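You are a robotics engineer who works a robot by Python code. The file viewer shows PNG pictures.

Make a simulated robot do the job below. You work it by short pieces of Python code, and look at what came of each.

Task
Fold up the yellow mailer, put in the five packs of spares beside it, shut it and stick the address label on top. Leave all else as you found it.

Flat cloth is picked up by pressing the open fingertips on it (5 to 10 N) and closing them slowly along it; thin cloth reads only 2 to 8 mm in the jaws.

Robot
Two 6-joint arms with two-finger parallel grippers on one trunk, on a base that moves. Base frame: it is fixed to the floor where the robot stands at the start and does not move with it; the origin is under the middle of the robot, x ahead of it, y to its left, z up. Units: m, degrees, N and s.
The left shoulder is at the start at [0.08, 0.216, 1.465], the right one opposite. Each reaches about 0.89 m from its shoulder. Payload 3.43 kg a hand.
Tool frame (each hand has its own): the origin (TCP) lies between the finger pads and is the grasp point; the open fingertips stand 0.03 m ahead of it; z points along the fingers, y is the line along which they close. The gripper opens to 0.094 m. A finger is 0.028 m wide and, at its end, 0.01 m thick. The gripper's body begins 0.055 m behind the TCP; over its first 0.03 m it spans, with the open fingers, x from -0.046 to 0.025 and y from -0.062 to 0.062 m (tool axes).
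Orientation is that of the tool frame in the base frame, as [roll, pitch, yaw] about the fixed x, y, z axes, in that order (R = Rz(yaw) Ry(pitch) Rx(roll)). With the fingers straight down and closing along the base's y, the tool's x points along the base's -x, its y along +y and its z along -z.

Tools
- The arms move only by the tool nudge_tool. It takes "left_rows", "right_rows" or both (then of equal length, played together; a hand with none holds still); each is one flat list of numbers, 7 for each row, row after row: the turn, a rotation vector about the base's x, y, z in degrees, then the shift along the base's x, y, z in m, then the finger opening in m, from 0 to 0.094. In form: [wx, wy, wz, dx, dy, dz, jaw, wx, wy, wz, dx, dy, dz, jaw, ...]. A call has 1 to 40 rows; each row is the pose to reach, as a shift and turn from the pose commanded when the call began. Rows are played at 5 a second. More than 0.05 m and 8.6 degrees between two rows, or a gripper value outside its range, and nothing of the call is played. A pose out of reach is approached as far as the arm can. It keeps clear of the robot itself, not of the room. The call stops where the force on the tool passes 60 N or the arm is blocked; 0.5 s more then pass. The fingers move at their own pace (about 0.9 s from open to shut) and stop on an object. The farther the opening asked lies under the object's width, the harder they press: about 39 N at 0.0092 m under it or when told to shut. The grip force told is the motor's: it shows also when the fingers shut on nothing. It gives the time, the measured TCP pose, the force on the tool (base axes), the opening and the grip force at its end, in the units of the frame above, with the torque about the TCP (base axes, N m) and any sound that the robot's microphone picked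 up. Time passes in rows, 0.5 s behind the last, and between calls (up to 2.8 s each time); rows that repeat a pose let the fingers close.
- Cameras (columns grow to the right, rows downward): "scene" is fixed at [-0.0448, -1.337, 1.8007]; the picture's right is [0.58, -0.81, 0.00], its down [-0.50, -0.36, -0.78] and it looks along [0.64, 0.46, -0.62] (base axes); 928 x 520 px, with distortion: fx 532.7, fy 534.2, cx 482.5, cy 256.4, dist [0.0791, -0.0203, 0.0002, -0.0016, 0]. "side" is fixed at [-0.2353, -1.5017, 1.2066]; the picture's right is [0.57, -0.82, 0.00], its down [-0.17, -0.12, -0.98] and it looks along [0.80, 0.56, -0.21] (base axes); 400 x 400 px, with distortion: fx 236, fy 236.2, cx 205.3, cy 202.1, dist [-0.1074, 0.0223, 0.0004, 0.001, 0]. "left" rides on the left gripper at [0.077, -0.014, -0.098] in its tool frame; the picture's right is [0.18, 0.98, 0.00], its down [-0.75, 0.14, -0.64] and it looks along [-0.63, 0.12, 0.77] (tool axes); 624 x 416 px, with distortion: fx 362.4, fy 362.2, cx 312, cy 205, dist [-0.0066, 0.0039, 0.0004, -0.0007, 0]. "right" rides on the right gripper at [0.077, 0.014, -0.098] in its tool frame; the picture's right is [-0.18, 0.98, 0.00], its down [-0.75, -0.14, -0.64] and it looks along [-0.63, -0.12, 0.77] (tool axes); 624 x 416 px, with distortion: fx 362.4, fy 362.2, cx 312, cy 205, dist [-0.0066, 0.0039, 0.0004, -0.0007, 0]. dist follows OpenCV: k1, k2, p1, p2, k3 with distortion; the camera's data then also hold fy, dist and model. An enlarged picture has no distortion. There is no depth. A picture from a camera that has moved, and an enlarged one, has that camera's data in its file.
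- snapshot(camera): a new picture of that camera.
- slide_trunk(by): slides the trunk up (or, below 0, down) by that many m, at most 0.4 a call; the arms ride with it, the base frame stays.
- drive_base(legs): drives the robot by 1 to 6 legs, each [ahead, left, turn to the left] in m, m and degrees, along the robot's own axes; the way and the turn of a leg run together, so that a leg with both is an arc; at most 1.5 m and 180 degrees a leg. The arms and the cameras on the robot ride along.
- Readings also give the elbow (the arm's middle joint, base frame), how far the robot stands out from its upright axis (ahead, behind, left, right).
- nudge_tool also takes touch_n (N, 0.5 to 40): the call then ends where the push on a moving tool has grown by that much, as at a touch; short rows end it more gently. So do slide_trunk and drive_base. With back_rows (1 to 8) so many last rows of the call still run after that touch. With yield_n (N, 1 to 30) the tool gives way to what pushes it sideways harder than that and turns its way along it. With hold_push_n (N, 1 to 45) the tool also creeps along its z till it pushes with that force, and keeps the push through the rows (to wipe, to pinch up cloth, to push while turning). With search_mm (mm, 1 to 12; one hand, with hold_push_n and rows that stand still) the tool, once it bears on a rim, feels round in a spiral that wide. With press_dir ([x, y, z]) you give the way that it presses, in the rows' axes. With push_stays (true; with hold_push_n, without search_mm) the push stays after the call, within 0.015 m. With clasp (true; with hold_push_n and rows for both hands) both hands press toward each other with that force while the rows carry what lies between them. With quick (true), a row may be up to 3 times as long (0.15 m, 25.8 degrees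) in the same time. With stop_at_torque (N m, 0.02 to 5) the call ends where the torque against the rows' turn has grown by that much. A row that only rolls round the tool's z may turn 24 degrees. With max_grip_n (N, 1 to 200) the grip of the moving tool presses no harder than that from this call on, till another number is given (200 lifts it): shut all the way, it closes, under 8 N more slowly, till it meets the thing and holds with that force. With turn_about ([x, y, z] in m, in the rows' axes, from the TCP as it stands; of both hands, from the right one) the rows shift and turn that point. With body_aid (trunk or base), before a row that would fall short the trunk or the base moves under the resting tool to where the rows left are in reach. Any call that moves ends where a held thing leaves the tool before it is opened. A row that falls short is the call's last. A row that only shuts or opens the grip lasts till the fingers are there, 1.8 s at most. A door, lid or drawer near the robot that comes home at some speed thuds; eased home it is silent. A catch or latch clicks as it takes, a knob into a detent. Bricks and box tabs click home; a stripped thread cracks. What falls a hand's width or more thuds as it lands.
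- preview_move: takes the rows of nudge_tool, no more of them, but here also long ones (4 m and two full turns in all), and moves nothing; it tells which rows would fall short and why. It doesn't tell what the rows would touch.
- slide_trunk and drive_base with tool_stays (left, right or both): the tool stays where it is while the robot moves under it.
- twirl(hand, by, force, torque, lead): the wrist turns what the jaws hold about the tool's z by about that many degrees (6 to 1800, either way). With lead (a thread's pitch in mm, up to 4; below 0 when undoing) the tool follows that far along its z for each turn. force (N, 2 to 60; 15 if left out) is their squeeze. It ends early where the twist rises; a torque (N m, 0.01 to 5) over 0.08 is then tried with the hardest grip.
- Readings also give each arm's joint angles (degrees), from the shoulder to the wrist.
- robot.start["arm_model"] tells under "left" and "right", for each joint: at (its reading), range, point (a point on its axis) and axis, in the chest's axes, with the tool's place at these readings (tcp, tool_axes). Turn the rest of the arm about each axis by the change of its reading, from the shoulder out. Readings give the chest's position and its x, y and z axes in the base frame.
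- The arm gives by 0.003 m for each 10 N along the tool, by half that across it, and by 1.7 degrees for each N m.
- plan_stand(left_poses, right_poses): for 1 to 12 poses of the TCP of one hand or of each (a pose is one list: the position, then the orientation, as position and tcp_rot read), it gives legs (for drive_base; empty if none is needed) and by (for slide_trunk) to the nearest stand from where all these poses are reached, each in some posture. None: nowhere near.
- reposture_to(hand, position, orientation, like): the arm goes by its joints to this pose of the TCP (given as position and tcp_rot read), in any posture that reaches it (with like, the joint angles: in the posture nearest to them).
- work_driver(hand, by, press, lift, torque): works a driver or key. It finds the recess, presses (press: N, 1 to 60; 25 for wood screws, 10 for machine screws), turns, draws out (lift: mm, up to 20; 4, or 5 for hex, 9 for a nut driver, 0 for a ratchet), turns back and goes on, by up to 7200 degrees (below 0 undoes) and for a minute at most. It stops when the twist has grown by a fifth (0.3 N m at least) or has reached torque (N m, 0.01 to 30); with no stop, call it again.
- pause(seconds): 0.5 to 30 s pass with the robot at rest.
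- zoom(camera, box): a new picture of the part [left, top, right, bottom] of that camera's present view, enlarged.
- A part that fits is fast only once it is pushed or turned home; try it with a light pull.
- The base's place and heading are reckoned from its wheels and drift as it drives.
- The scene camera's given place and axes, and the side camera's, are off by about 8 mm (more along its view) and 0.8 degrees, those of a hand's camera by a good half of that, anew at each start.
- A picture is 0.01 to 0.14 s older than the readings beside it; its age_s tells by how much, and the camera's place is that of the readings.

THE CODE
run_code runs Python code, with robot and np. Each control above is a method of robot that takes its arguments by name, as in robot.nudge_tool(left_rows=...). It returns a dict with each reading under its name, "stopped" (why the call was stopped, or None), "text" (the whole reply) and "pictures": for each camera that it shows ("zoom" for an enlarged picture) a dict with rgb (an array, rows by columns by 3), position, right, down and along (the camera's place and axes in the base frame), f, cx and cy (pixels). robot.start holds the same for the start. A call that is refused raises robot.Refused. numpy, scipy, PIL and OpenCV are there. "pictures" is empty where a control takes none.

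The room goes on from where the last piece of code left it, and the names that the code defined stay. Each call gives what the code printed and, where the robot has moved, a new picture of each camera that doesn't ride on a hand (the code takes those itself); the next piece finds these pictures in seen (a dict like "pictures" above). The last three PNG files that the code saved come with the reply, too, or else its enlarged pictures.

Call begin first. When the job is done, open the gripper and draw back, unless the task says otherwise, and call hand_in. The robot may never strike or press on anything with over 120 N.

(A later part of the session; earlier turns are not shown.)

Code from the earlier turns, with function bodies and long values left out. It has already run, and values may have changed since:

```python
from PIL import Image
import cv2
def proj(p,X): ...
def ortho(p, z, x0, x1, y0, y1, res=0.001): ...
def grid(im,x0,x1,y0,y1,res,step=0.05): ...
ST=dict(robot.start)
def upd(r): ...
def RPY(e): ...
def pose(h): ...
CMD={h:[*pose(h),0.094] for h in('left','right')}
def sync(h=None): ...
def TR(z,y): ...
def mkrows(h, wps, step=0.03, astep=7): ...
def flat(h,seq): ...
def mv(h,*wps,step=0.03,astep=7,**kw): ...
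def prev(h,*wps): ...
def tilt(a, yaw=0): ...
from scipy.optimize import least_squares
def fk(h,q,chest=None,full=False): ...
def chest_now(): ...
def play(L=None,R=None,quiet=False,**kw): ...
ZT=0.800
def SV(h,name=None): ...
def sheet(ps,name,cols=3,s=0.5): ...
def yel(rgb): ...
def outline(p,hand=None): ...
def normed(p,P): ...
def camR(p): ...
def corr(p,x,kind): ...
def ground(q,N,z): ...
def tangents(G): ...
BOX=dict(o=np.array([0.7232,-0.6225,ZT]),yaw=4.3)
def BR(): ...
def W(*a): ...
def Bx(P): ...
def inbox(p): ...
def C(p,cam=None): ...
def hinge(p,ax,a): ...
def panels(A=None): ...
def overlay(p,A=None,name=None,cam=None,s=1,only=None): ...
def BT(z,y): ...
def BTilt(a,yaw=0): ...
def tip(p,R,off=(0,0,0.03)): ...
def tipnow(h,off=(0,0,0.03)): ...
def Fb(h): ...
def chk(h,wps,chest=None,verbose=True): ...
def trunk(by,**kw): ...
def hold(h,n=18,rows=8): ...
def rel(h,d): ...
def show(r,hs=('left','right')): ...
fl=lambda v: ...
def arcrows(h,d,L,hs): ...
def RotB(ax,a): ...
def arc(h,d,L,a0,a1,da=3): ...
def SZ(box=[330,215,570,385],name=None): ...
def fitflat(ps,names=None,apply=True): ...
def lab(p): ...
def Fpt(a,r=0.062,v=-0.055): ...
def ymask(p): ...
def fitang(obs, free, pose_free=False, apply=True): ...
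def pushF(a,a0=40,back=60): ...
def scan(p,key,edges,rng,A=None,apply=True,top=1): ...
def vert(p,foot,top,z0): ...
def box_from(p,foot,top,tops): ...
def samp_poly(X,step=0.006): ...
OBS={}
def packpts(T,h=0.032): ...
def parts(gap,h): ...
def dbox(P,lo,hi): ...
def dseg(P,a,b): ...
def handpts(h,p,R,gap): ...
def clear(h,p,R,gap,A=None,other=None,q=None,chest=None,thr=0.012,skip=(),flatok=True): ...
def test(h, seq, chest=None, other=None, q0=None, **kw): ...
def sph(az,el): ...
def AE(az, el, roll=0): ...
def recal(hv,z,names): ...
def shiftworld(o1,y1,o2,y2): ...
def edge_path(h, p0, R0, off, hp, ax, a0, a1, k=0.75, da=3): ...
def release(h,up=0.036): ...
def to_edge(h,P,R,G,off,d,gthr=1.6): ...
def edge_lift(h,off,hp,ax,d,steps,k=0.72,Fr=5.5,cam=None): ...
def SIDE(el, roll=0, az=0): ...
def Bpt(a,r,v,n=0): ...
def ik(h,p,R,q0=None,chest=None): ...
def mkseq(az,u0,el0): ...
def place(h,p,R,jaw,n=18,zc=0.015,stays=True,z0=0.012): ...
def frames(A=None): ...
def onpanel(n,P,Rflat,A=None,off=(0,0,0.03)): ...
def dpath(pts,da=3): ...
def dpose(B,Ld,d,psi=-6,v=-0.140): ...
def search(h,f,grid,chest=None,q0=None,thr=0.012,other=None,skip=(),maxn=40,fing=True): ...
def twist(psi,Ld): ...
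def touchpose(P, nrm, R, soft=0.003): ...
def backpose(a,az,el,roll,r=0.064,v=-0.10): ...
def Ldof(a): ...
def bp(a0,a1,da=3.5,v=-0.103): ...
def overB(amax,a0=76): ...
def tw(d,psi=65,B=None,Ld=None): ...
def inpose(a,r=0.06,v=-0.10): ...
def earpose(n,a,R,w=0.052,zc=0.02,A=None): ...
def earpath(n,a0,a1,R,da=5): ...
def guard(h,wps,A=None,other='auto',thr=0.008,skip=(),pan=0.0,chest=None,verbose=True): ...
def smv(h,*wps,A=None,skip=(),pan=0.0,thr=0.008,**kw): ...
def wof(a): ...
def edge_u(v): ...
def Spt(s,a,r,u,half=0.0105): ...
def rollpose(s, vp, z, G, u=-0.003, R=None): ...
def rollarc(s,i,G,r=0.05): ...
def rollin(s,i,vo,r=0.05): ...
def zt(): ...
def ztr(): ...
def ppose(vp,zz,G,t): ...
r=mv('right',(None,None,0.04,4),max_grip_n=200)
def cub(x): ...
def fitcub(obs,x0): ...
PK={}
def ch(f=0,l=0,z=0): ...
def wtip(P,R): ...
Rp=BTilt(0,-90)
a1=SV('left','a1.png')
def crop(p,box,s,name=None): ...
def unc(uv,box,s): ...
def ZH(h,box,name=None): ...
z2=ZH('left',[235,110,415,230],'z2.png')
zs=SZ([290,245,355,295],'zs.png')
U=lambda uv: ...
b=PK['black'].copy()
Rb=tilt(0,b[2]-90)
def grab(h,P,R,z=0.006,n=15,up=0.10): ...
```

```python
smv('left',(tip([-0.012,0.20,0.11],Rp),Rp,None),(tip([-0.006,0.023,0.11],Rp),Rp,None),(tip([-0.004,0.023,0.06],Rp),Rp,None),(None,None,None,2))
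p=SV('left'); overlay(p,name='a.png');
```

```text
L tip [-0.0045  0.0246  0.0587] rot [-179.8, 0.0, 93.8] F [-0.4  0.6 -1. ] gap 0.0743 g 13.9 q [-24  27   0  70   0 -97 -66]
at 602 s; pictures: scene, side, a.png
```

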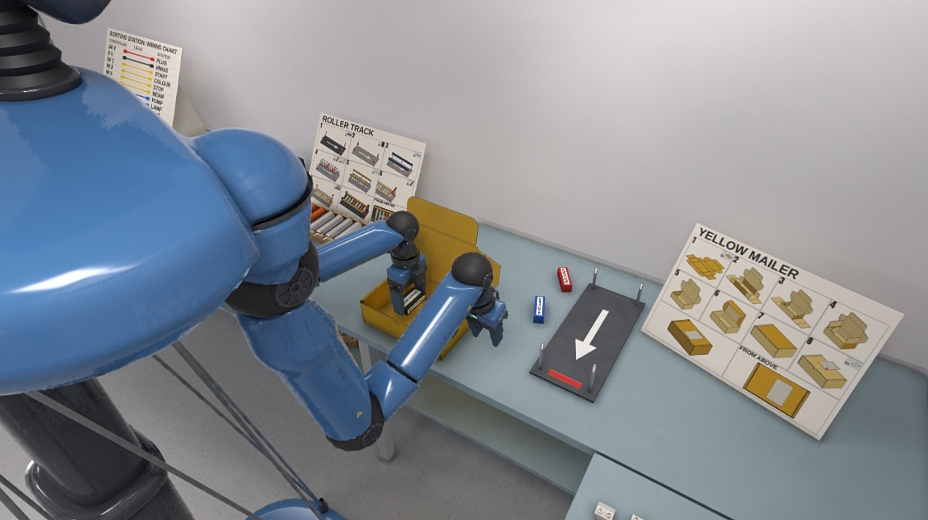

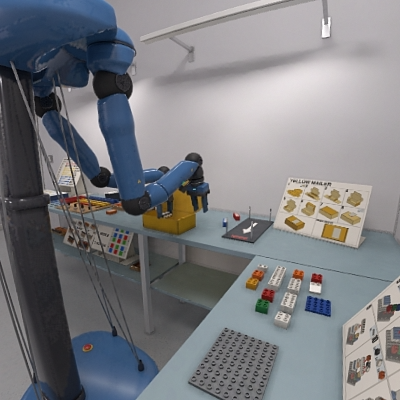

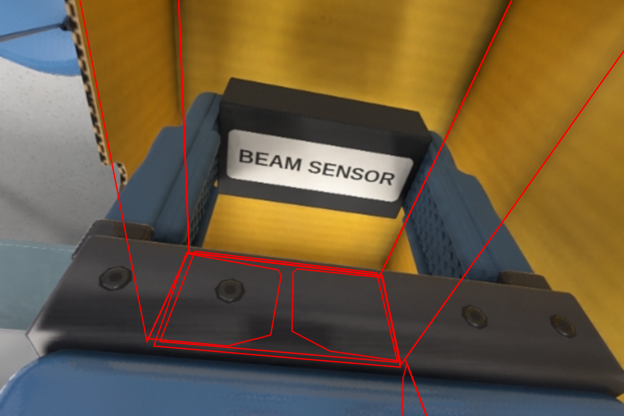

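```python
def drop(h,uv,R,jaw,up=0.10,zend=0.0):
    mv(h,(tip([uv[0],uv[1],0.022],R),R,None),(None,None,None,1),quiet=True,step=0.015)
    r=mv(h,(tip([uv[0],uv[1],zend],R),R,None),step=0.002,touch_n=2.5)
    mv(h,(None,None,jaw,1),(None,None,jaw,3))
    sync(h); CMD[h][1]=R
    mv(h,(tip([uv[0],uv[1],0.035],R),R,None),(tip([uv[0]-0.004,uv[1],up],R),R,None),(None,None,None,2),step=0.015)
drop('left',[-0.003,0.023],Rp,0.085)
p=SV('left','a.png')
```

```text
L tip [-0.0022  0.024   0.0066] rot [-179.8, 0.0, 93.8] F [ 0.6  0.1 -0.6] gap 0.0743 g 13.6 q [-24  28   0  59   0 -87 -66]
  > stopped in row 9 (left hand): touch
L tip [-0.0021  0.024   0.0063] rot [-179.8, 0.0, 93.8] F [-0.5 -0.1 -1.1] gap 0.0855 g 0.2 q [-24  28   0  59   0 -87 -66]
L tip [-0.0094  0.0223  0.1007] rot [-179.8, 0.0, 93.8] F [-0.6 -0.8 -0.2] gap 0.0855 g 0.0 q [ -24   26    0   78    0 -105  -66]
at 608 s; pictures: scene, side, a.png
```

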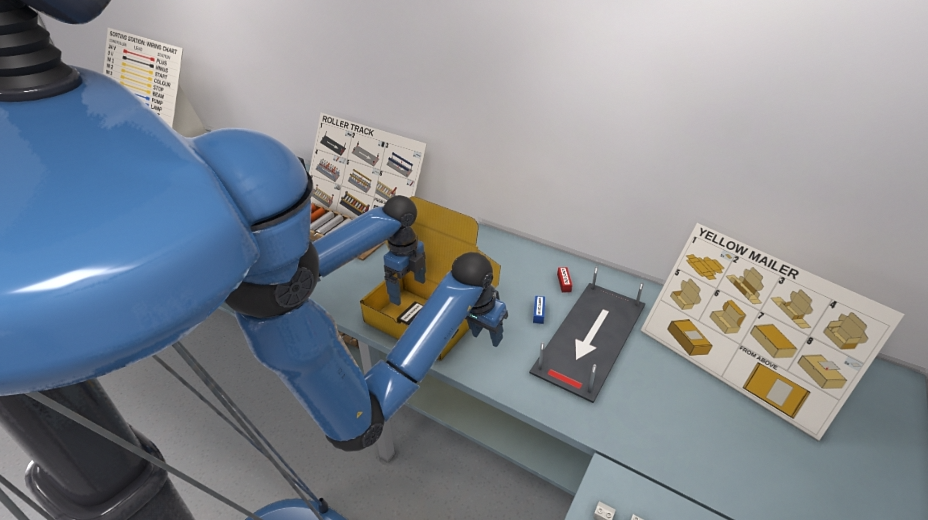

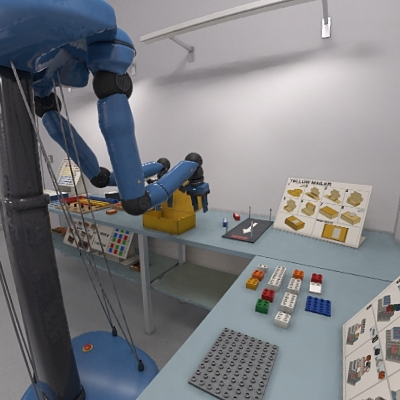

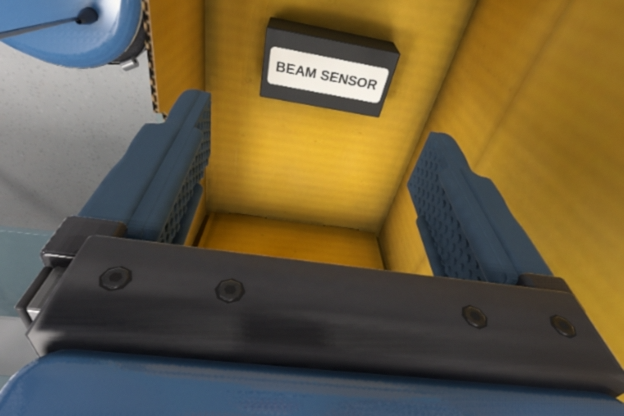

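```python
b=PK['orange']; Rb=tilt(0,b[2]-90)
smv('left',(tip([-0.014,0.022,0.105],Rp),Rp,0.08),(tip([-0.014,0.22,0.105],Rp),Rp,0.08),(wtip([b[0],b[1],ZT+0.07],Rb),Rb,0.08),(wtip([b[0],b[1],ZT+0.035],Rb),Rb,0.08),(None,None,None,2))
p=SV('left'); 
def ovcub(p,x,name=None):
    im=p['rgb'].copy(); P=cub(x); q=C(p)
    for a in P:
        for c in P:
            if sum(i!=j for i,j in zip(a,c))==1: 
                uv=proj(q,[P[a],P[c]]); cv2.line(im,tuple((uv[0]*8).round().astype(int)),tuple((uv[1]*8).round().astype(int)),(0,255,0),1,cv2.LINE_AA,3)
    if name: Image.fromarray(im).save(name)
    return im
ovcub(p,b,'a.png');
```

```text
L tip [0.02   0.5185 0.0353] rot [-179.7, 0.0, 96.0] F [ 0.3  0.1 -0.5] gap 0.0804 g 0.0 q [  30   39    0   44    0  -84 -118]
at 613 s; pictures: scene, side, a.png
```

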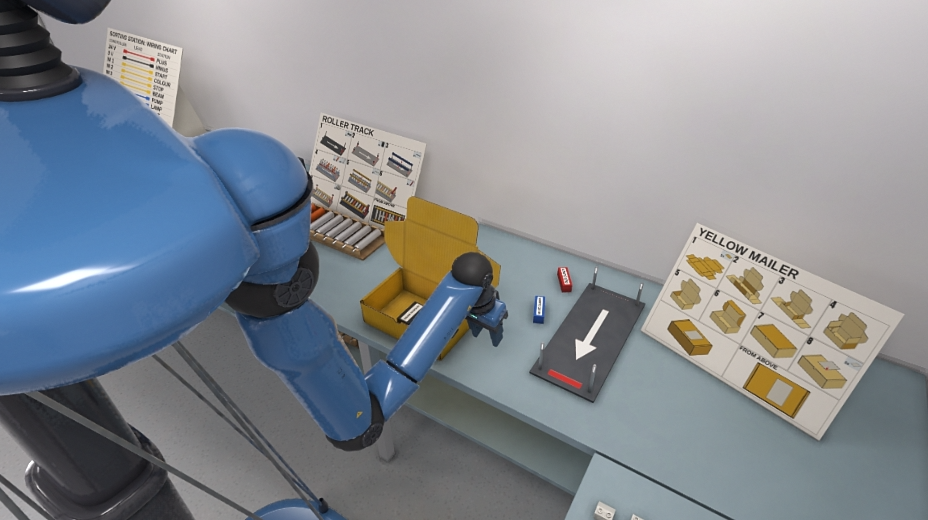

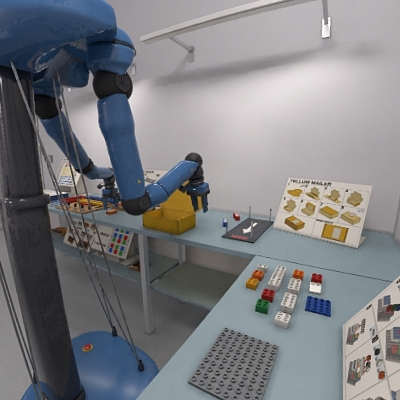

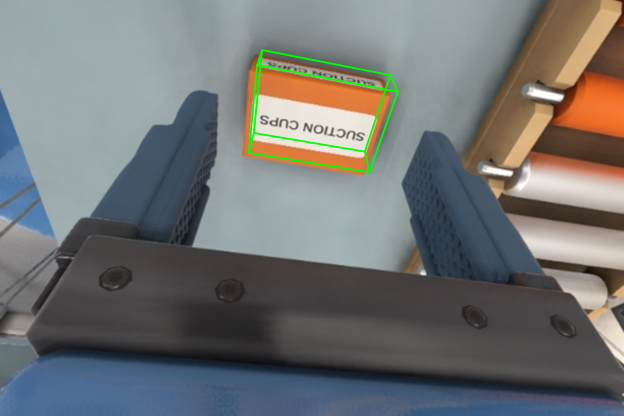

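```python
b=b.copy(); b[0]-=0.0025; b[1]-=0.001
grab('left',b,Rb,z=0.005,up=0.10)
assert 0.055<ST['left_finger_gap']<0.063
smv('left',(tip([-0.012,0.22,0.11],Rp),Rp,None),(tip([-0.006,0.070,0.11],Rp),Rp,None),(tip([-0.003,0.070,0.045],Rp),Rp,None),(None,None,None,2))
p=SV('left','a.png')
```

```text
L tip [0.0161 0.517  0.0044] rot [-179.7, 0.0, 96.0] F [-0.3 -0.7  0.3] gap 0.0804 g 0.0 q [  30   40    0   36    0  -77 -118]
L tip [0.0159 0.5171 0.0047] rot [-179.7, 0.0, 96.0] F [-0.  -0.3  0.4] gap 0.0589 g 14.0 q [  30   40    0   36    0  -77 -118]
L tip [0.0167 0.5186 0.1047] rot [-179.7, 0.0, 96.0] F [-0.1  0.5  0. ] gap 0.0589 g 13.2 q [  30   36    0   62    0  -99 -118]
L tip [-0.0033  0.0684  0.0452] rot [-179.8, 0.1, 94.1] F [-0.3  0.2  0.1] gap 0.0589 g 14.2 q [-19  24   0  72   0 -96 -70]
at 623 s; pictures: scene, side, a.png
```

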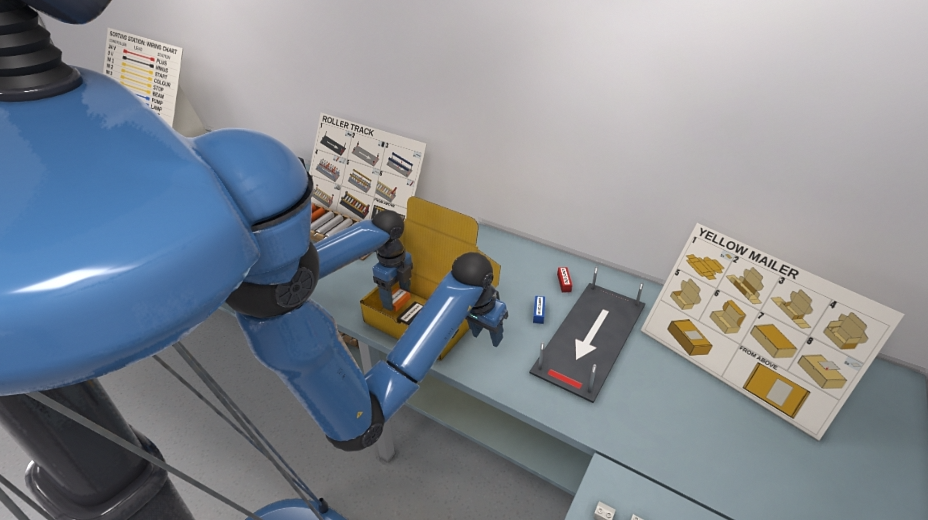

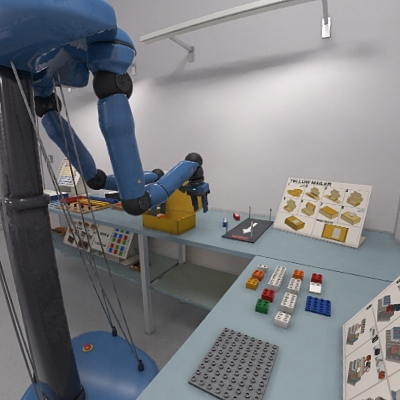

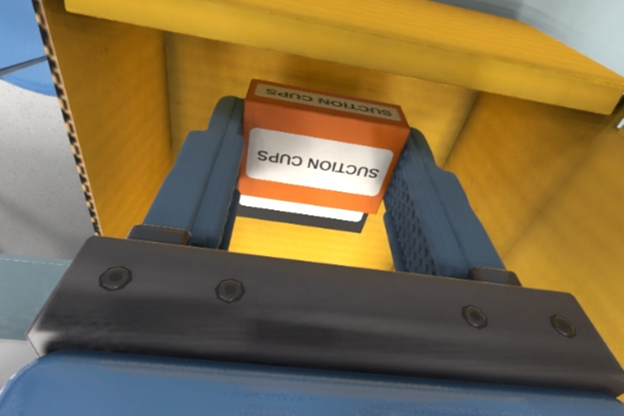

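```python
drop('left',[-0.003,0.071],Rp,0.072)
p=SV('left','a.png')
```

```text
L tip [-0.0032  0.0707  0.0082] rot [-179.7, 0.1, 94.1] F [ 0.2 -0.1  1.6] gap 0.0589 g 14.2 q [-19  24   0  65   0 -89 -71]
  > stopped in row 9 (left hand): touch
L tip [-0.003   0.0707  0.0078] rot [-179.7, 0.1, 94.1] F [-0.8  1.  -0.2] gap 0.0726 g 0.1 q [-19  24   0  65   0 -89 -71]
L tip [-0.0084  0.0704  0.1003] rot [-179.7, 0.1, 94.1] F [-0.2 -0.1 -0.5] gap 0.0726 g 0.1 q [ -19   24    0   82    0 -106  -70]
at 629 s; pictures: scene, side, a.png
```

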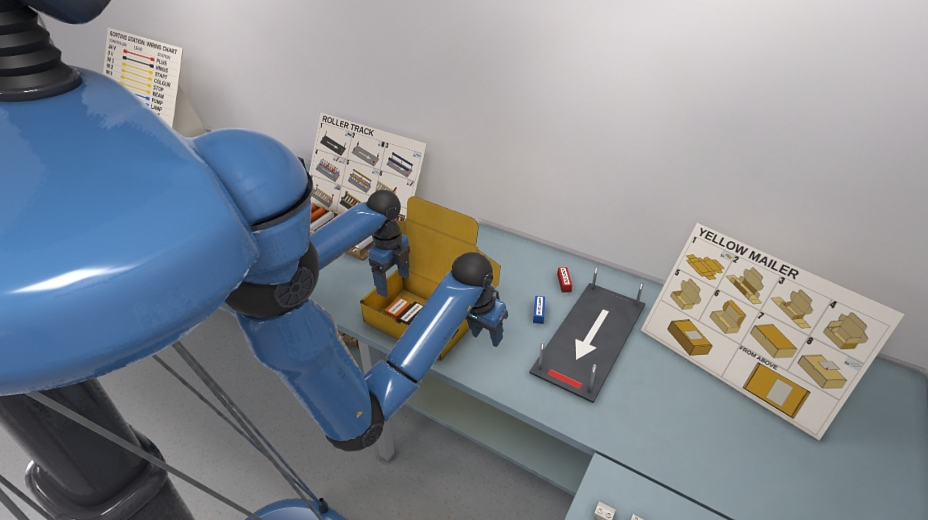

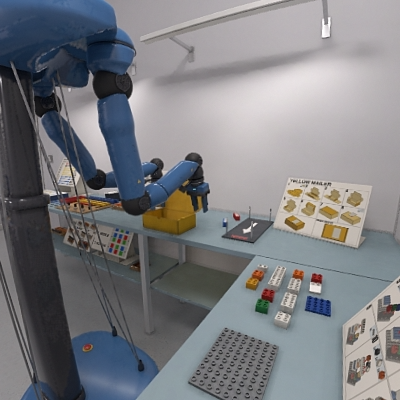

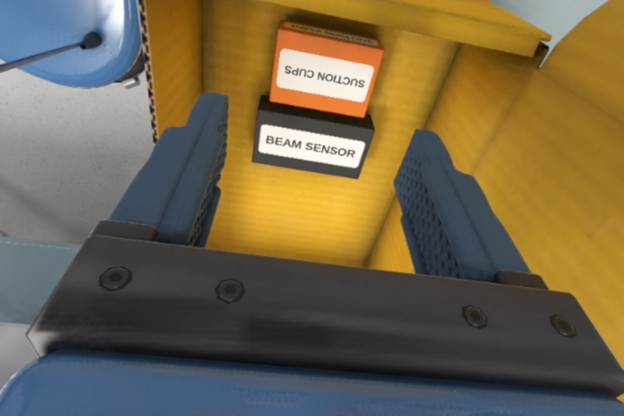

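```python
smv('left',(tip([-0.016,0.07,0.11],Rp),Rp,0.06),(tip([-0.03,0.22,0.125],BTilt(0,-70)),BTilt(0,-70),0.06),(wtip([0.60,-0.37,1.0],tilt(25,0)),tilt(25,0),0.06),(wtip([0.58,-0.36,1.17],tilt(70,0)),tilt(70,0),0.06),(None,None,None,1))
print(pose('right'))
r=upd(robot.drive_base(legs=[[0.11,0,0]])); sync(); show(r); print(r['robot x, y, heading'],r['chest position'])
```

```text
IK 21 [-0.095  0.278  0.342] [ 16. -10.   0. 147.  18. -80. -14.] 0.008
Traceback (most recent call last):
  File "code123", line 2, in <module>
    smv('left',(tip([-0.016,0.07,0.11],Rp),Rp,0.06),(tip([-0.03,0.22,0.125],BTilt(0,-70)),BTilt(0,-70),0.06),(wtip([0.60,-0.37,1.0],tilt(25,0)),tilt(25,0),0.06),(wtip([0.58,-0.36,1.17],tilt(70,0)),tilt(70,0),0.06),(None,None,None,1))
    ~~~^^^^^^^^^^^^^^^^^^^^^^^^^^^^^^^^^^^^^^^^^^^^^^^^^^^^^^^^^^^^^^^^^^^^^^^^^^^^^^^^^^^^^^^^^^^^^^^^^^^^^^^^^^^^^^^^^^^^^^^^^^^^^^^^^^^^^^^^^^^^^^^^^^^^^^^^^^^^^^^^^^^^^^^^^^^^^^^^^^^^^^^^^^^^^^^^^^^^^^^^^^^^^^^^^^^^^^^^^^^^^^^^^^
  File "code78", line 20, in smv
    if not guard(h,wps,A,skip=skip,pan=pan,thr=thr): raise RuntimeError('guard')
                                                     ^^^^^^^^^^^^^^^^^^^^^^^^^^^
RuntimeError: guard
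at 629 s; pictures: none, as the robot has not moved
```

```python
smv('left',(tip([-0.016,0.07,0.11],Rp),Rp,0.06),(tip([-0.03,0.22,0.125],BTilt(0,-70)),BTilt(0,-70),0.06),(wtip([0.61,-0.36,1.0],tilt(25,0)),tilt(25,0),0.06),(wtip([0.61,-0.32,1.13],tilt(50,0)),tilt(50,0),0.06),(None,None,None,1))
r=upd(robot.drive_base(legs=[[0.11,0,0]])); sync(); show(r); print(r['robot x, y, heading'],r['chest position'])
```

```text
L tip [-0.0472  0.319   0.3308] rot [-179.9, 50.0, 179.9] F [ 0.2 -0.2  0. ] gap 0.0608 g 0.1 q [ 22   3   0 143  20 -98 -14]
L tip [0.0599 0.3179 0.3318] rot [-179.9, 50.1, 180.0] F [0.2 0.7 0.2] gap 0.0608 g 0.1 q [ 22   3   0 143  20 -98 -14]
R tip [ 0.048  -0.243   0.1395] rot [179.7, 15.4, -176.1] F [-0.9  1.   0.7] gap 0.0405 g 0.1 q [   7    4    0  115    2 -104   -7]
[0.229, -0.6428, 3.5] [0.2278, -0.6449, 1.4014]
at 636 s; pictures: scene, side
```

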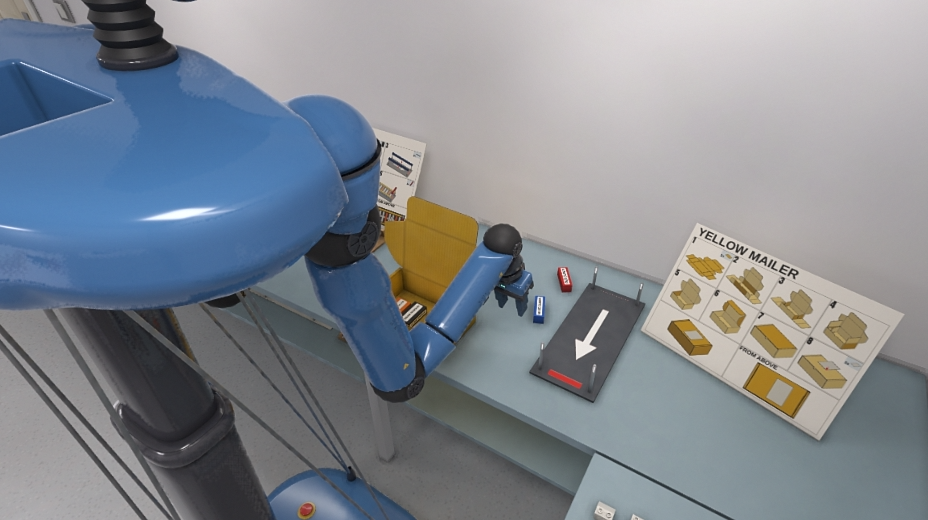

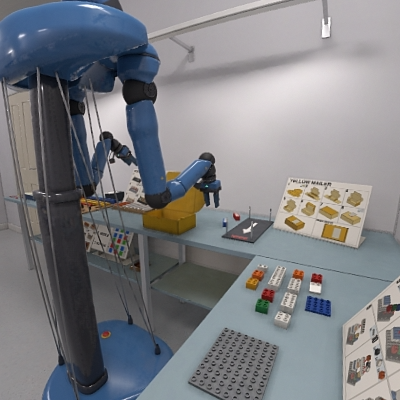

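```python
b=PK['blue']; Rb=tilt(0,b[2]+90); Rq=BTilt(0,90)
smv('right',(tip([0.05,-0.275,0.125],BTilt(12)),BTilt(12),0.06),(wtip([0.87,-0.89,0.90],tilt(0,10)),tilt(0,10),0.06),(wtip([b[0],b[1]-0.01,ZT+0.08],Rb),Rb,0.094),(wtip([b[0],b[1],ZT+0.04],Rb),Rb,0.094),(None,None,None,2),skip=('blue',))
p=SV('right'); ovcub(p,b,'a.png');
```

```text
R tip [ 0.1994 -0.2442  0.038 ] rot [179.9, 0.1, -60.8] F [-0.7 -0.2 -0.2] gap 0.0941 g 0.0 q [   4   39    0   45    0  -84 -120]
at 642 s; pictures: scene, side, a.png
```

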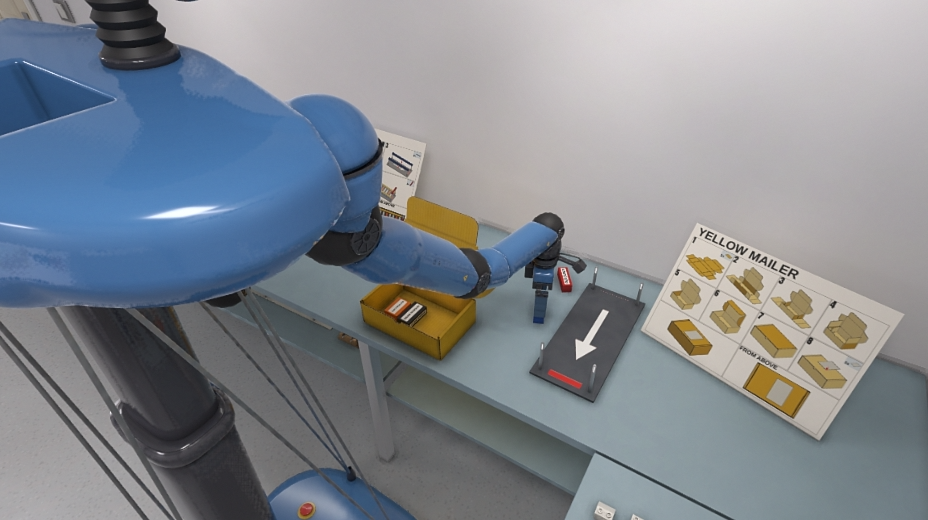

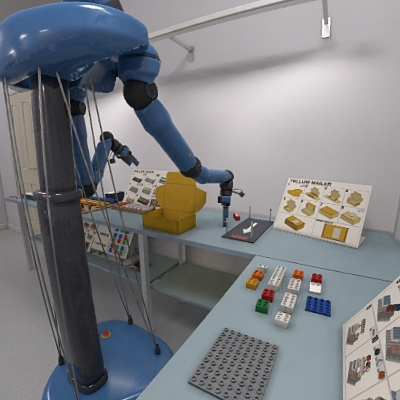

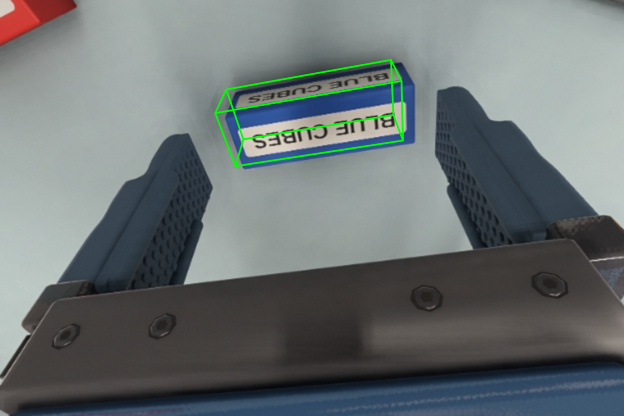

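```python
def fitpos(obs,x0):
    def res(y):
        P=cub(np.r_[y,x0[3:]]); return np.concatenate([proj(C(p),P[k])[0]-uv for p,k,uv in obs])
    s=least_squares(res,np.array(x0[:3],float),x_scale=[.001,.001,1]); print(s.x.round(4),'res',s.fun.round(1)); return np.r_[s.x,x0[3:]]
b=fitpos([(p,(1,-1,1),(225,111)),(p,(-1,-1,1),(414,81)),(p,(-1,1,1),(414,142)),(p,(1,1,1),(243,168)),(p,(1,-1,0),(235,92)),(p,(-1,-1,0),(402,63))],PK['blue'])
Rb=tilt(0,b[2]+90)
mv('right',(wtip([b[0],b[1],ZT+0.036],Rb),Rb,0.094),(None,None,None,1),quiet=True)
grab('right',b,Rb,z=0.007,up=0.09)
OBS.pop('blue',None)
SV('right','a.png');
```

```text
[ 0.887  -0.8633 28.7921] res [ 1.1  2.3 -1.1  1.7 -1.4 -0.2  1.7 -1.6  0.9 -2.4 -1.  -1.6]
R tip [ 0.1935 -0.2468  0.0056] rot [179.9, 0.0, -61.2] F [ 1.  -0.2  0.6] gap 0.0941 g 0.1 q [   4   40    0   37    0  -77 -120]
R tip [ 0.1947 -0.245   0.006 ] rot [179.9, 0.1, -61.2] F [-0.1 -0.3  0.4] gap 0.0775 g 12.5 q [   4   41    0   36    0  -77 -120]
R tip [ 0.1951 -0.2456  0.0972] rot [180.0, 0.0, -61.2] F [ 0.6 -0.2 -0.9] gap 0.0775 g 12.3 q [   4   36    0   60    0  -97 -120]
at 648 s; pictures: scene, side, a.png
```

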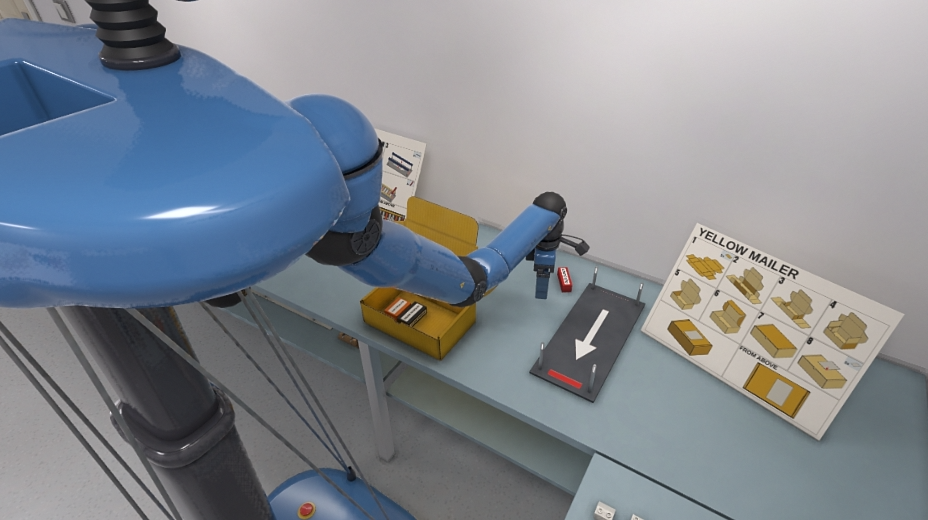

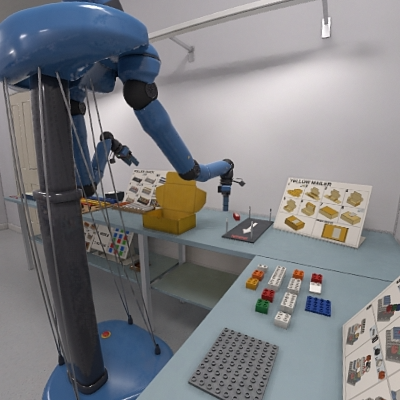

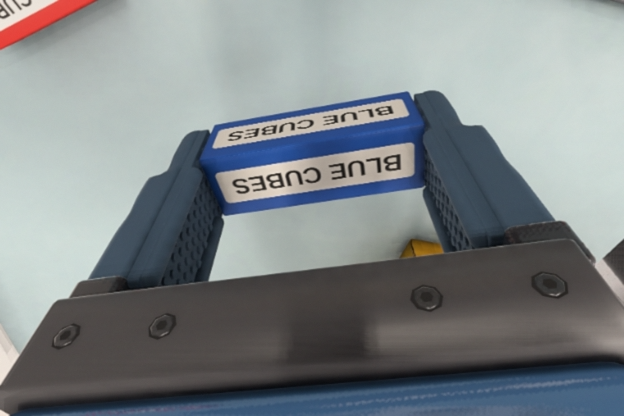

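```python
trunk(0.05)
smv('right',(tip([0.15,-0.25,0.115],Rq),Rq,None),(tip([-0.012,-0.25,0.11],Rq),Rq,None),(tip([-0.010,-0.018,0.11],Rq),Rq,None),(tip([-0.006,-0.018,0.05],Rq),Rq,None),(None,None,None,2))
p=SV('right'); 
im=overlay(p)
p2=dict(p); p2['rgb']=im
bk=np.r_[W([-0.0022,0.024,0])[:2],BOX['yaw'],.074,.0396,.0245]
ovcub(p2,bk,'a.png');
```

```text
chest [0.2305, -0.6446, 1.45]
R tip [-0.006  -0.0172  0.0494] rot [-179.9, -0.1, -85.8] F [ 0.3 -0.2 -0.2] gap 0.0775 g 12.1 q [-27   7   0  88   0 -95 -64]
at 654 s; pictures: scene, side, a.png
```

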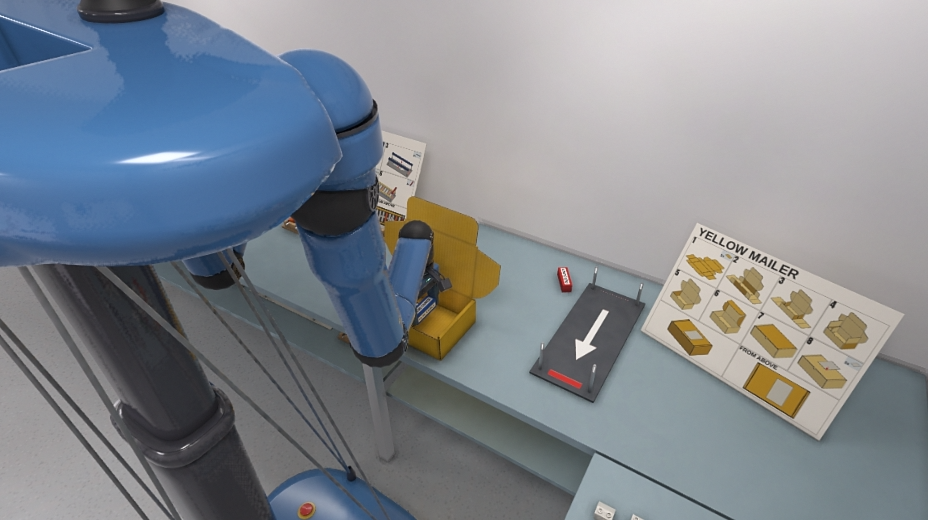

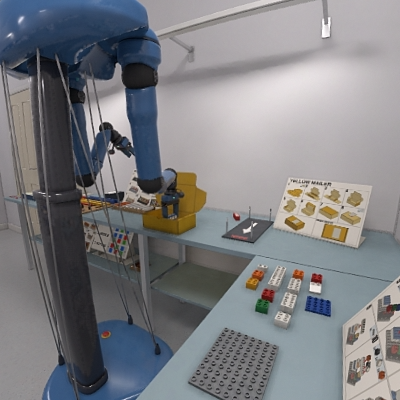

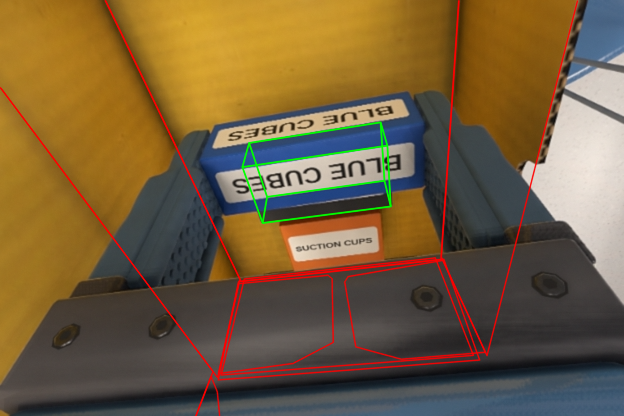

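```python
drop('right',[-0.004,-0.016],Rq,0.086,zend=0.002)
p=SV('right','a.png')
```

```text
R tip [-0.0049 -0.015   0.0086] rot [-179.9, -0.1, -85.7] F [-0.1  0.3 -0.4] gap 0.0775 g 12.6 q [-27   8   0  79   0 -87 -64]
  > stopped in row 9 (right hand): touch
R tip [-0.0054 -0.0153  0.0082] rot [-179.9, -0.1, -85.7] F [ 0.3 -0.1 -0.5] gap 0.0861 g 0.0 q [-27   8   0  79   0 -87 -64]
R tip [-0.0084 -0.0169  0.1003] rot [-179.9, -0.1, -85.7] F [-0.6  0.4  0.5] gap 0.0861 g 0.0 q [ -27    7    0   97    0 -104  -64]
at 661 s; pictures: scene, side, a.png
```

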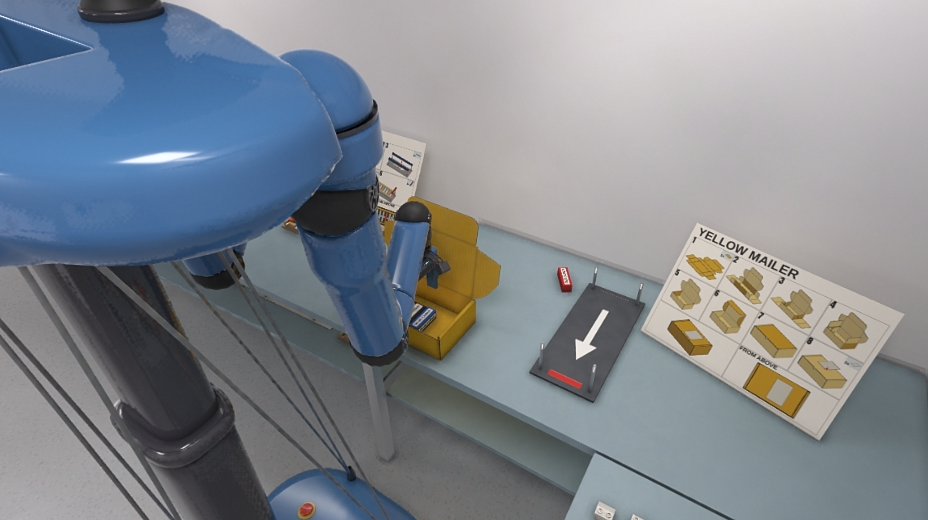

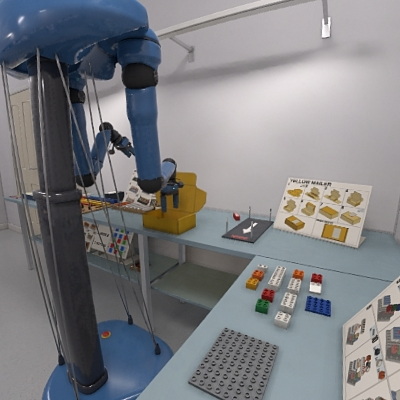

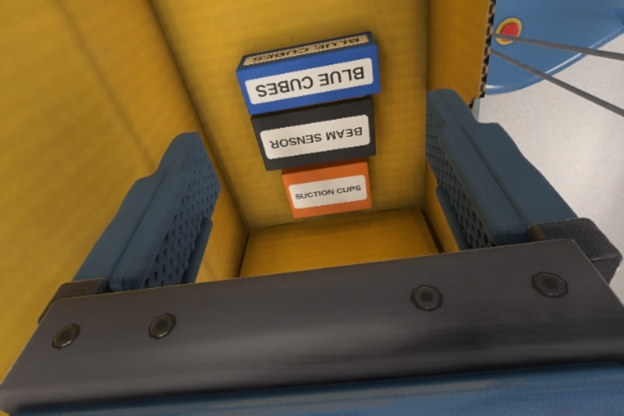

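```python
c0,A0=chest_now()
rr=PK['red'].copy(); rr[0]-=0.003; 
ax=np.array([np.cos(np.radians(rr[2])),np.sin(np.radians(rr[2])),0]); lf=np.array([-ax[1],ax[0],0])
for z in(-0.17,-0.2,-0.23):
  for a in(25,32):
    print('--',z,a)
    Rr=tilt(a,rr[2]); T=np.array([rr[0],rr[1],ZT+0.011])-0.008*ax+0.007*lf
    Rs=tilt(a,10); T2=np.array([0.87,-0.875,ZT+0.011])
    test('right',[(wtip(T+[0,0,0.05]-0.03*ax,Rr),Rr,0.06),(wtip(T,Rr),Rr,0.06),(wtip(T+[-0.06,0,0.03],Rr),Rr,0.03),(wtip(T2+[0,0,0.03],Rs),Rs,0.03),(wtip(T2,Rs),Rs,0.05)],ch(0,0,z),skip=('red',),thr=0.03)
```

```text
-- -0.17 25
[ 0.308 -0.265  0.061] q [ 11  46  53  18 -82 -47]  []
[ 0.332 -0.247  0.011] q [  9  55  27  19 -65 -51]  ['posts/body 16']
[ 0.272 -0.243  0.041] q [ 10  38  66  18 -86 -44]  []
[ 0.176 -0.255  0.041] q [  8  18  98   6 -92 -13]  ['dR/body 26']
[ 0.176 -0.255  0.011] q [  8  17  94   6 -87 -14]  []
-- -0.17 32
[ 0.308 -0.265  0.061] q [ 13  42  58  24 -79 -49]  []
[ 0.332 -0.247  0.011] q [ 11  49  38  25 -65 -53]  ['posts/body 16']
[ 0.272 -0.243  0.041] q [ 12  34  70  23 -82 -47]  []
[ 0.176 -0.255  0.041] q [  9  14 101   8 -84 -14]  ['dR/body 27']
[ 0.176 -0.255  0.011] q [  9  13  98   8 -79 -15]  []
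-- -0.2 25
[ 0.308 -0.265  0.061] q [ 11  47  57  18 -87 -45]  []
[ 0.332 -0.247  0.011] q [  9  53  38  18 -73 -48]  ['posts/body 16']
[ 0.272 -0.243  0.041] q [ 10  39  70  18 -90 -43]  []
[ 0.176 -0.255  0.041] q [  8  20 101   6 -97 -13]  ['dR/body 26']
[ 0.176 -0.255  0.011] q [  8  18  98   6 -92 -13]  []
-- -0.2 32
[ 0.308 -0.265  0.061] q [ 13  43  62  24 -84 -47]  []
[ 0.332 -0.247  0.011] q [ 11  47  45  24 -71 -50]  ['posts/body 16']
[ 0.272 -0.243  0.041] q [ 12  35  73  23 -86 -45]  []
[ 0.176 -0.255  0.041] q [  9  16 105   8 -89 -13]  ['dR/body 27']
[ 0.176 -0.255  0.011] q [  9  14 101   8 -84 -14]  []
-- -0.23 25
[ 0.308 -0.265  0.061] q [ 11  48  61  18 -91 -44]  []
[ 0.332 -0.247  0.011] q [  9  52  44  18 -79 -46]  ['posts/body 16']
[ 0.272 -0.243  0.041] q [ 10  40  73  18 -94 -42]  []
[ 0.176 -0.255  0.041] q [   8   22  104    6 -101  -12]  ['dR/body 26']
[ 0.176 -0.255  0.011] q [  8  20 101   6 -97 -13]  []
-- -0.23 32
[ 0.308 -0.265  0.061] q [ 13  44  66  24 -88 -45]  []
[ 0.332 -0.247  0.011] q [ 11  47  51  23 -76 -48]  ['posts/body 16']
[ 0.272 -0.243  0.041] q [ 12  36  77  23 -90 -43]  []
[ 0.176 -0.255  0.041] q [  9  18 108   8 -94 -13]  ['dR/body 27']
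[ 0.176 -0.255  0.011] q [  9  16 105   8 -89 -13]  ['table/elb 26']
at 661 s; pictures: none, as the robot has not moved
```

```python
a=25; Rr=tilt(a,rr[2])
smv('right',(tip([-0.016,-0.017,0.11],Rq),Rq,0.06),(tip([-0.016,-0.255,0.12],Rq),Rq,0.06),(tip([0.20,-0.265,0.13],Rq),Rq,0.06),(wtip([0.92,-0.88,0.96],Rr),Rr,0.06),(wtip([0.93,-0.88,1.08],Rr),Rr,0.06),(None,None,None,1))
trunk(-0.19); show(ST)
T=np.array([rr[0],rr[1],ZT+0.011])-0.008*ax+0.007*lf
smv('right',(wtip(T+[0,0,0.05]-0.03*ax,Rr),Rr,0.06),(None,None,None,2),skip=('red',))
p=SV('right'); ovcub(p,rr,'a.png');
```

```text
R tip [ 0.2375 -0.266   0.2808] rot [-180.0, 24.8, -140.6] F [ 0.4 -0.2 -0.7] gap 0.0595 g 0.1 q [  13   36    0   82   19 -101  -42]
chest [0.2311, -0.6446, 1.259]
L tip [0.0617 0.3177 0.1922] rot [-179.8, 49.9, -180.0] F [-0.5 -0.5  0.5] gap 0.0608 g 0.1 q [ 22   3   0 143  20 -98 -14]
R tip [ 0.2378 -0.2661  0.0896] rot [-180.0, 24.8, -140.6] F [ 0.6 -0.4 -0.2] gap 0.0595 g 0.1 q [  13   36    0   82   19 -101  -42]
R tip [ 0.3065 -0.2662  0.06  ] rot [179.7, 25.1, -140.6] F [-0.3 -0.2 -0.3] gap 0.0595 g 0.1 q [ 12  47   0  56  18 -86 -46]
at 672 s; pictures: scene, side, a.png
```

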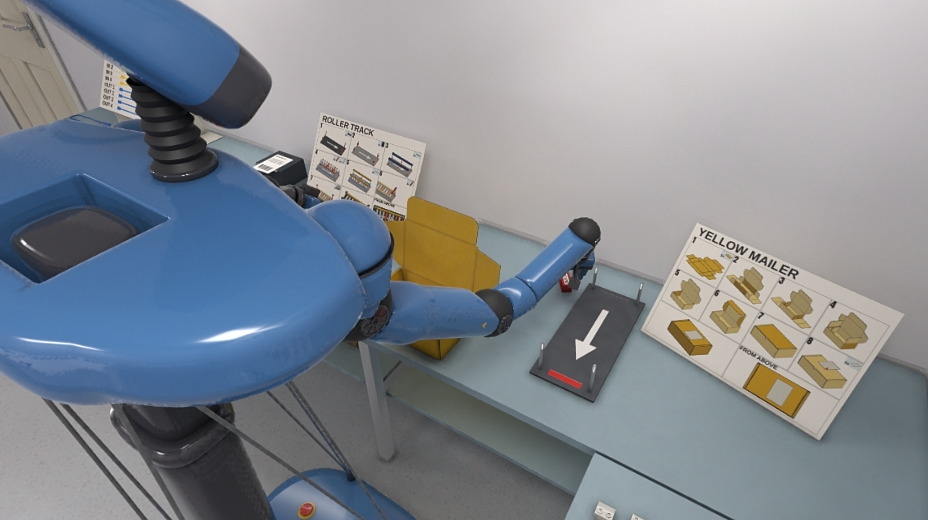

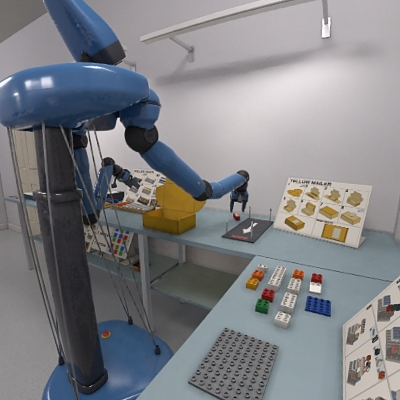

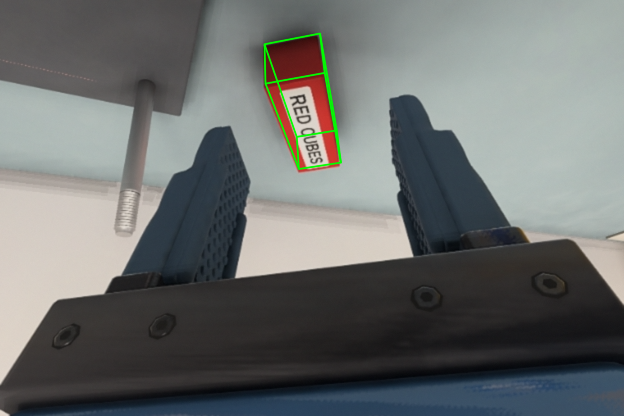

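```python
zl=SZ([225,130,335,205],'zl.png')
r=mv('right',(wtip(T,Rr),Rr,0.06),(None,None,None,1),step=0.008,touch_n=4)
assert not r['stopped']
mv('right',(None,None,0.0,1),(None,None,0.0,6),max_grip_n=15)
assert 0.022<ST['right_finger_gap']<0.03
Rs=tilt(a,10); T2=np.array([0.87,-0.875,ZT+0.011])
smv('right',(wtip(T+[0,0,0.015],Rr),Rr,None,2),(wtip(T+[-0.06,0.0,0.03],Rr),Rr,None),(wtip(T2+[0,0,0.03],Rs),Rs,None),(wtip(T2+[0,0,0.01],Rs),Rs,None),(None,None,None,1),skip=('red',),step=0.02)
r=mv('right',(wtip(T2+[0,0,-0.006],Rs),Rs,None),step=0.002,touch_n=2.5)
SV('right','a.png');
```

```text
R tip [ 0.3316 -0.2471  0.0088] rot [179.6, 25.1, -140.6] F [ 0.2 -0.7  0.1] gap 0.0595 g 0.2 q [ 10  53   0  35  19 -71 -49]
R tip [ 0.3315 -0.2471  0.0086] rot [-179.9, 25.1, -140.4] F [ 0.3 -0.2 -0.1] gap 0.0265 g 14.7 q [  9  53   0  35  18 -71 -49]
R tip [ 0.1757 -0.2545  0.0219] rot [-179.6, 25.0, -169.7] F [ 0.1  0.4 -1. ] gap 0.0265 g 14.9 q [  8  18   0  98   6 -92 -13]
R tip [ 0.1768 -0.2546  0.0106] rot [-179.6, 25.0, -169.7] F [ 0.5 -0.5  1.1] gap 0.0265 g 14.8 q [  8  18   0  97   6 -90 -14]
  > stopped in row 8 (right hand): touch
at 684 s; pictures: scene, side, zl.png, a.png
```

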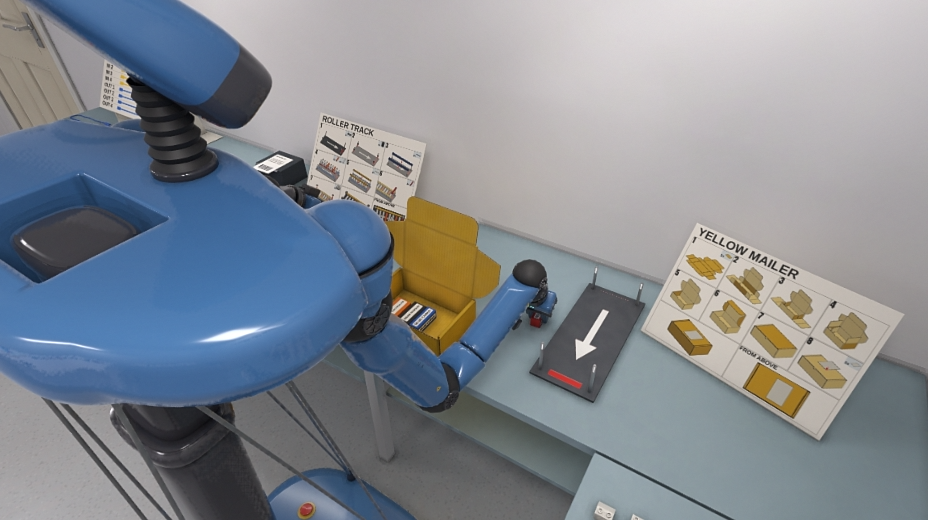

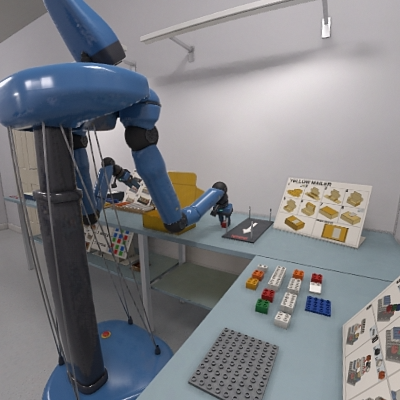

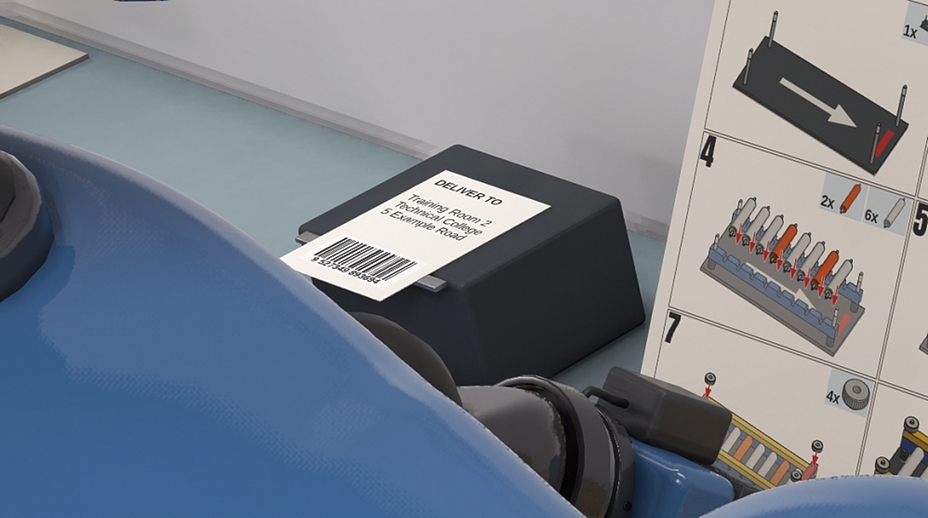

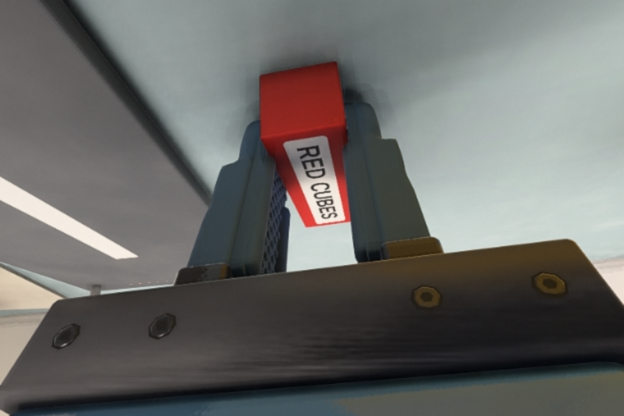

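```python
mv('right',(None,None,0.05,1),(None,None,0.05,3),quiet=True); sync('right')
tp=W(tipnow('right')); 
rr2=np.r_[tp[:2]+0.008*np.array([np.cos(np.radians(10.3)),np.sin(np.radians(10.3))]),10.3,rr[3:]]
mv('right',(CMD['right'][0]+[0,0,0.04],None,None),(None,None,None,1),step=0.015,quiet=True)
trunk(0.14)
OBS.pop('red',None)
Rb=tilt(0,rr2[2]+90)
smv('right',(wtip([rr2[0],rr2[1]-0.005,ZT+0.12],tilt(0,40)),tilt(0,40),0.094),(wtip([rr2[0],rr2[1],ZT+0.08],Rb),Rb,0.094),(wtip([rr2[0],rr2[1],ZT+0.04],Rb),Rb,0.094),(None,None,None,2))
p=SV('right'); ovcub(p,rr2,'a.png');
```

```text
chest [0.2305, -0.6441, 1.3992]
R tip [ 0.1859 -0.2529  0.04  ] rot [179.7, -0.1, -79.9] F [ 0.3 -0.3 -0.4] gap 0.0937 g 0.1 q [   5   36    0   52    0  -88 -102]
at 692 s; pictures: scene, side, a.png
```

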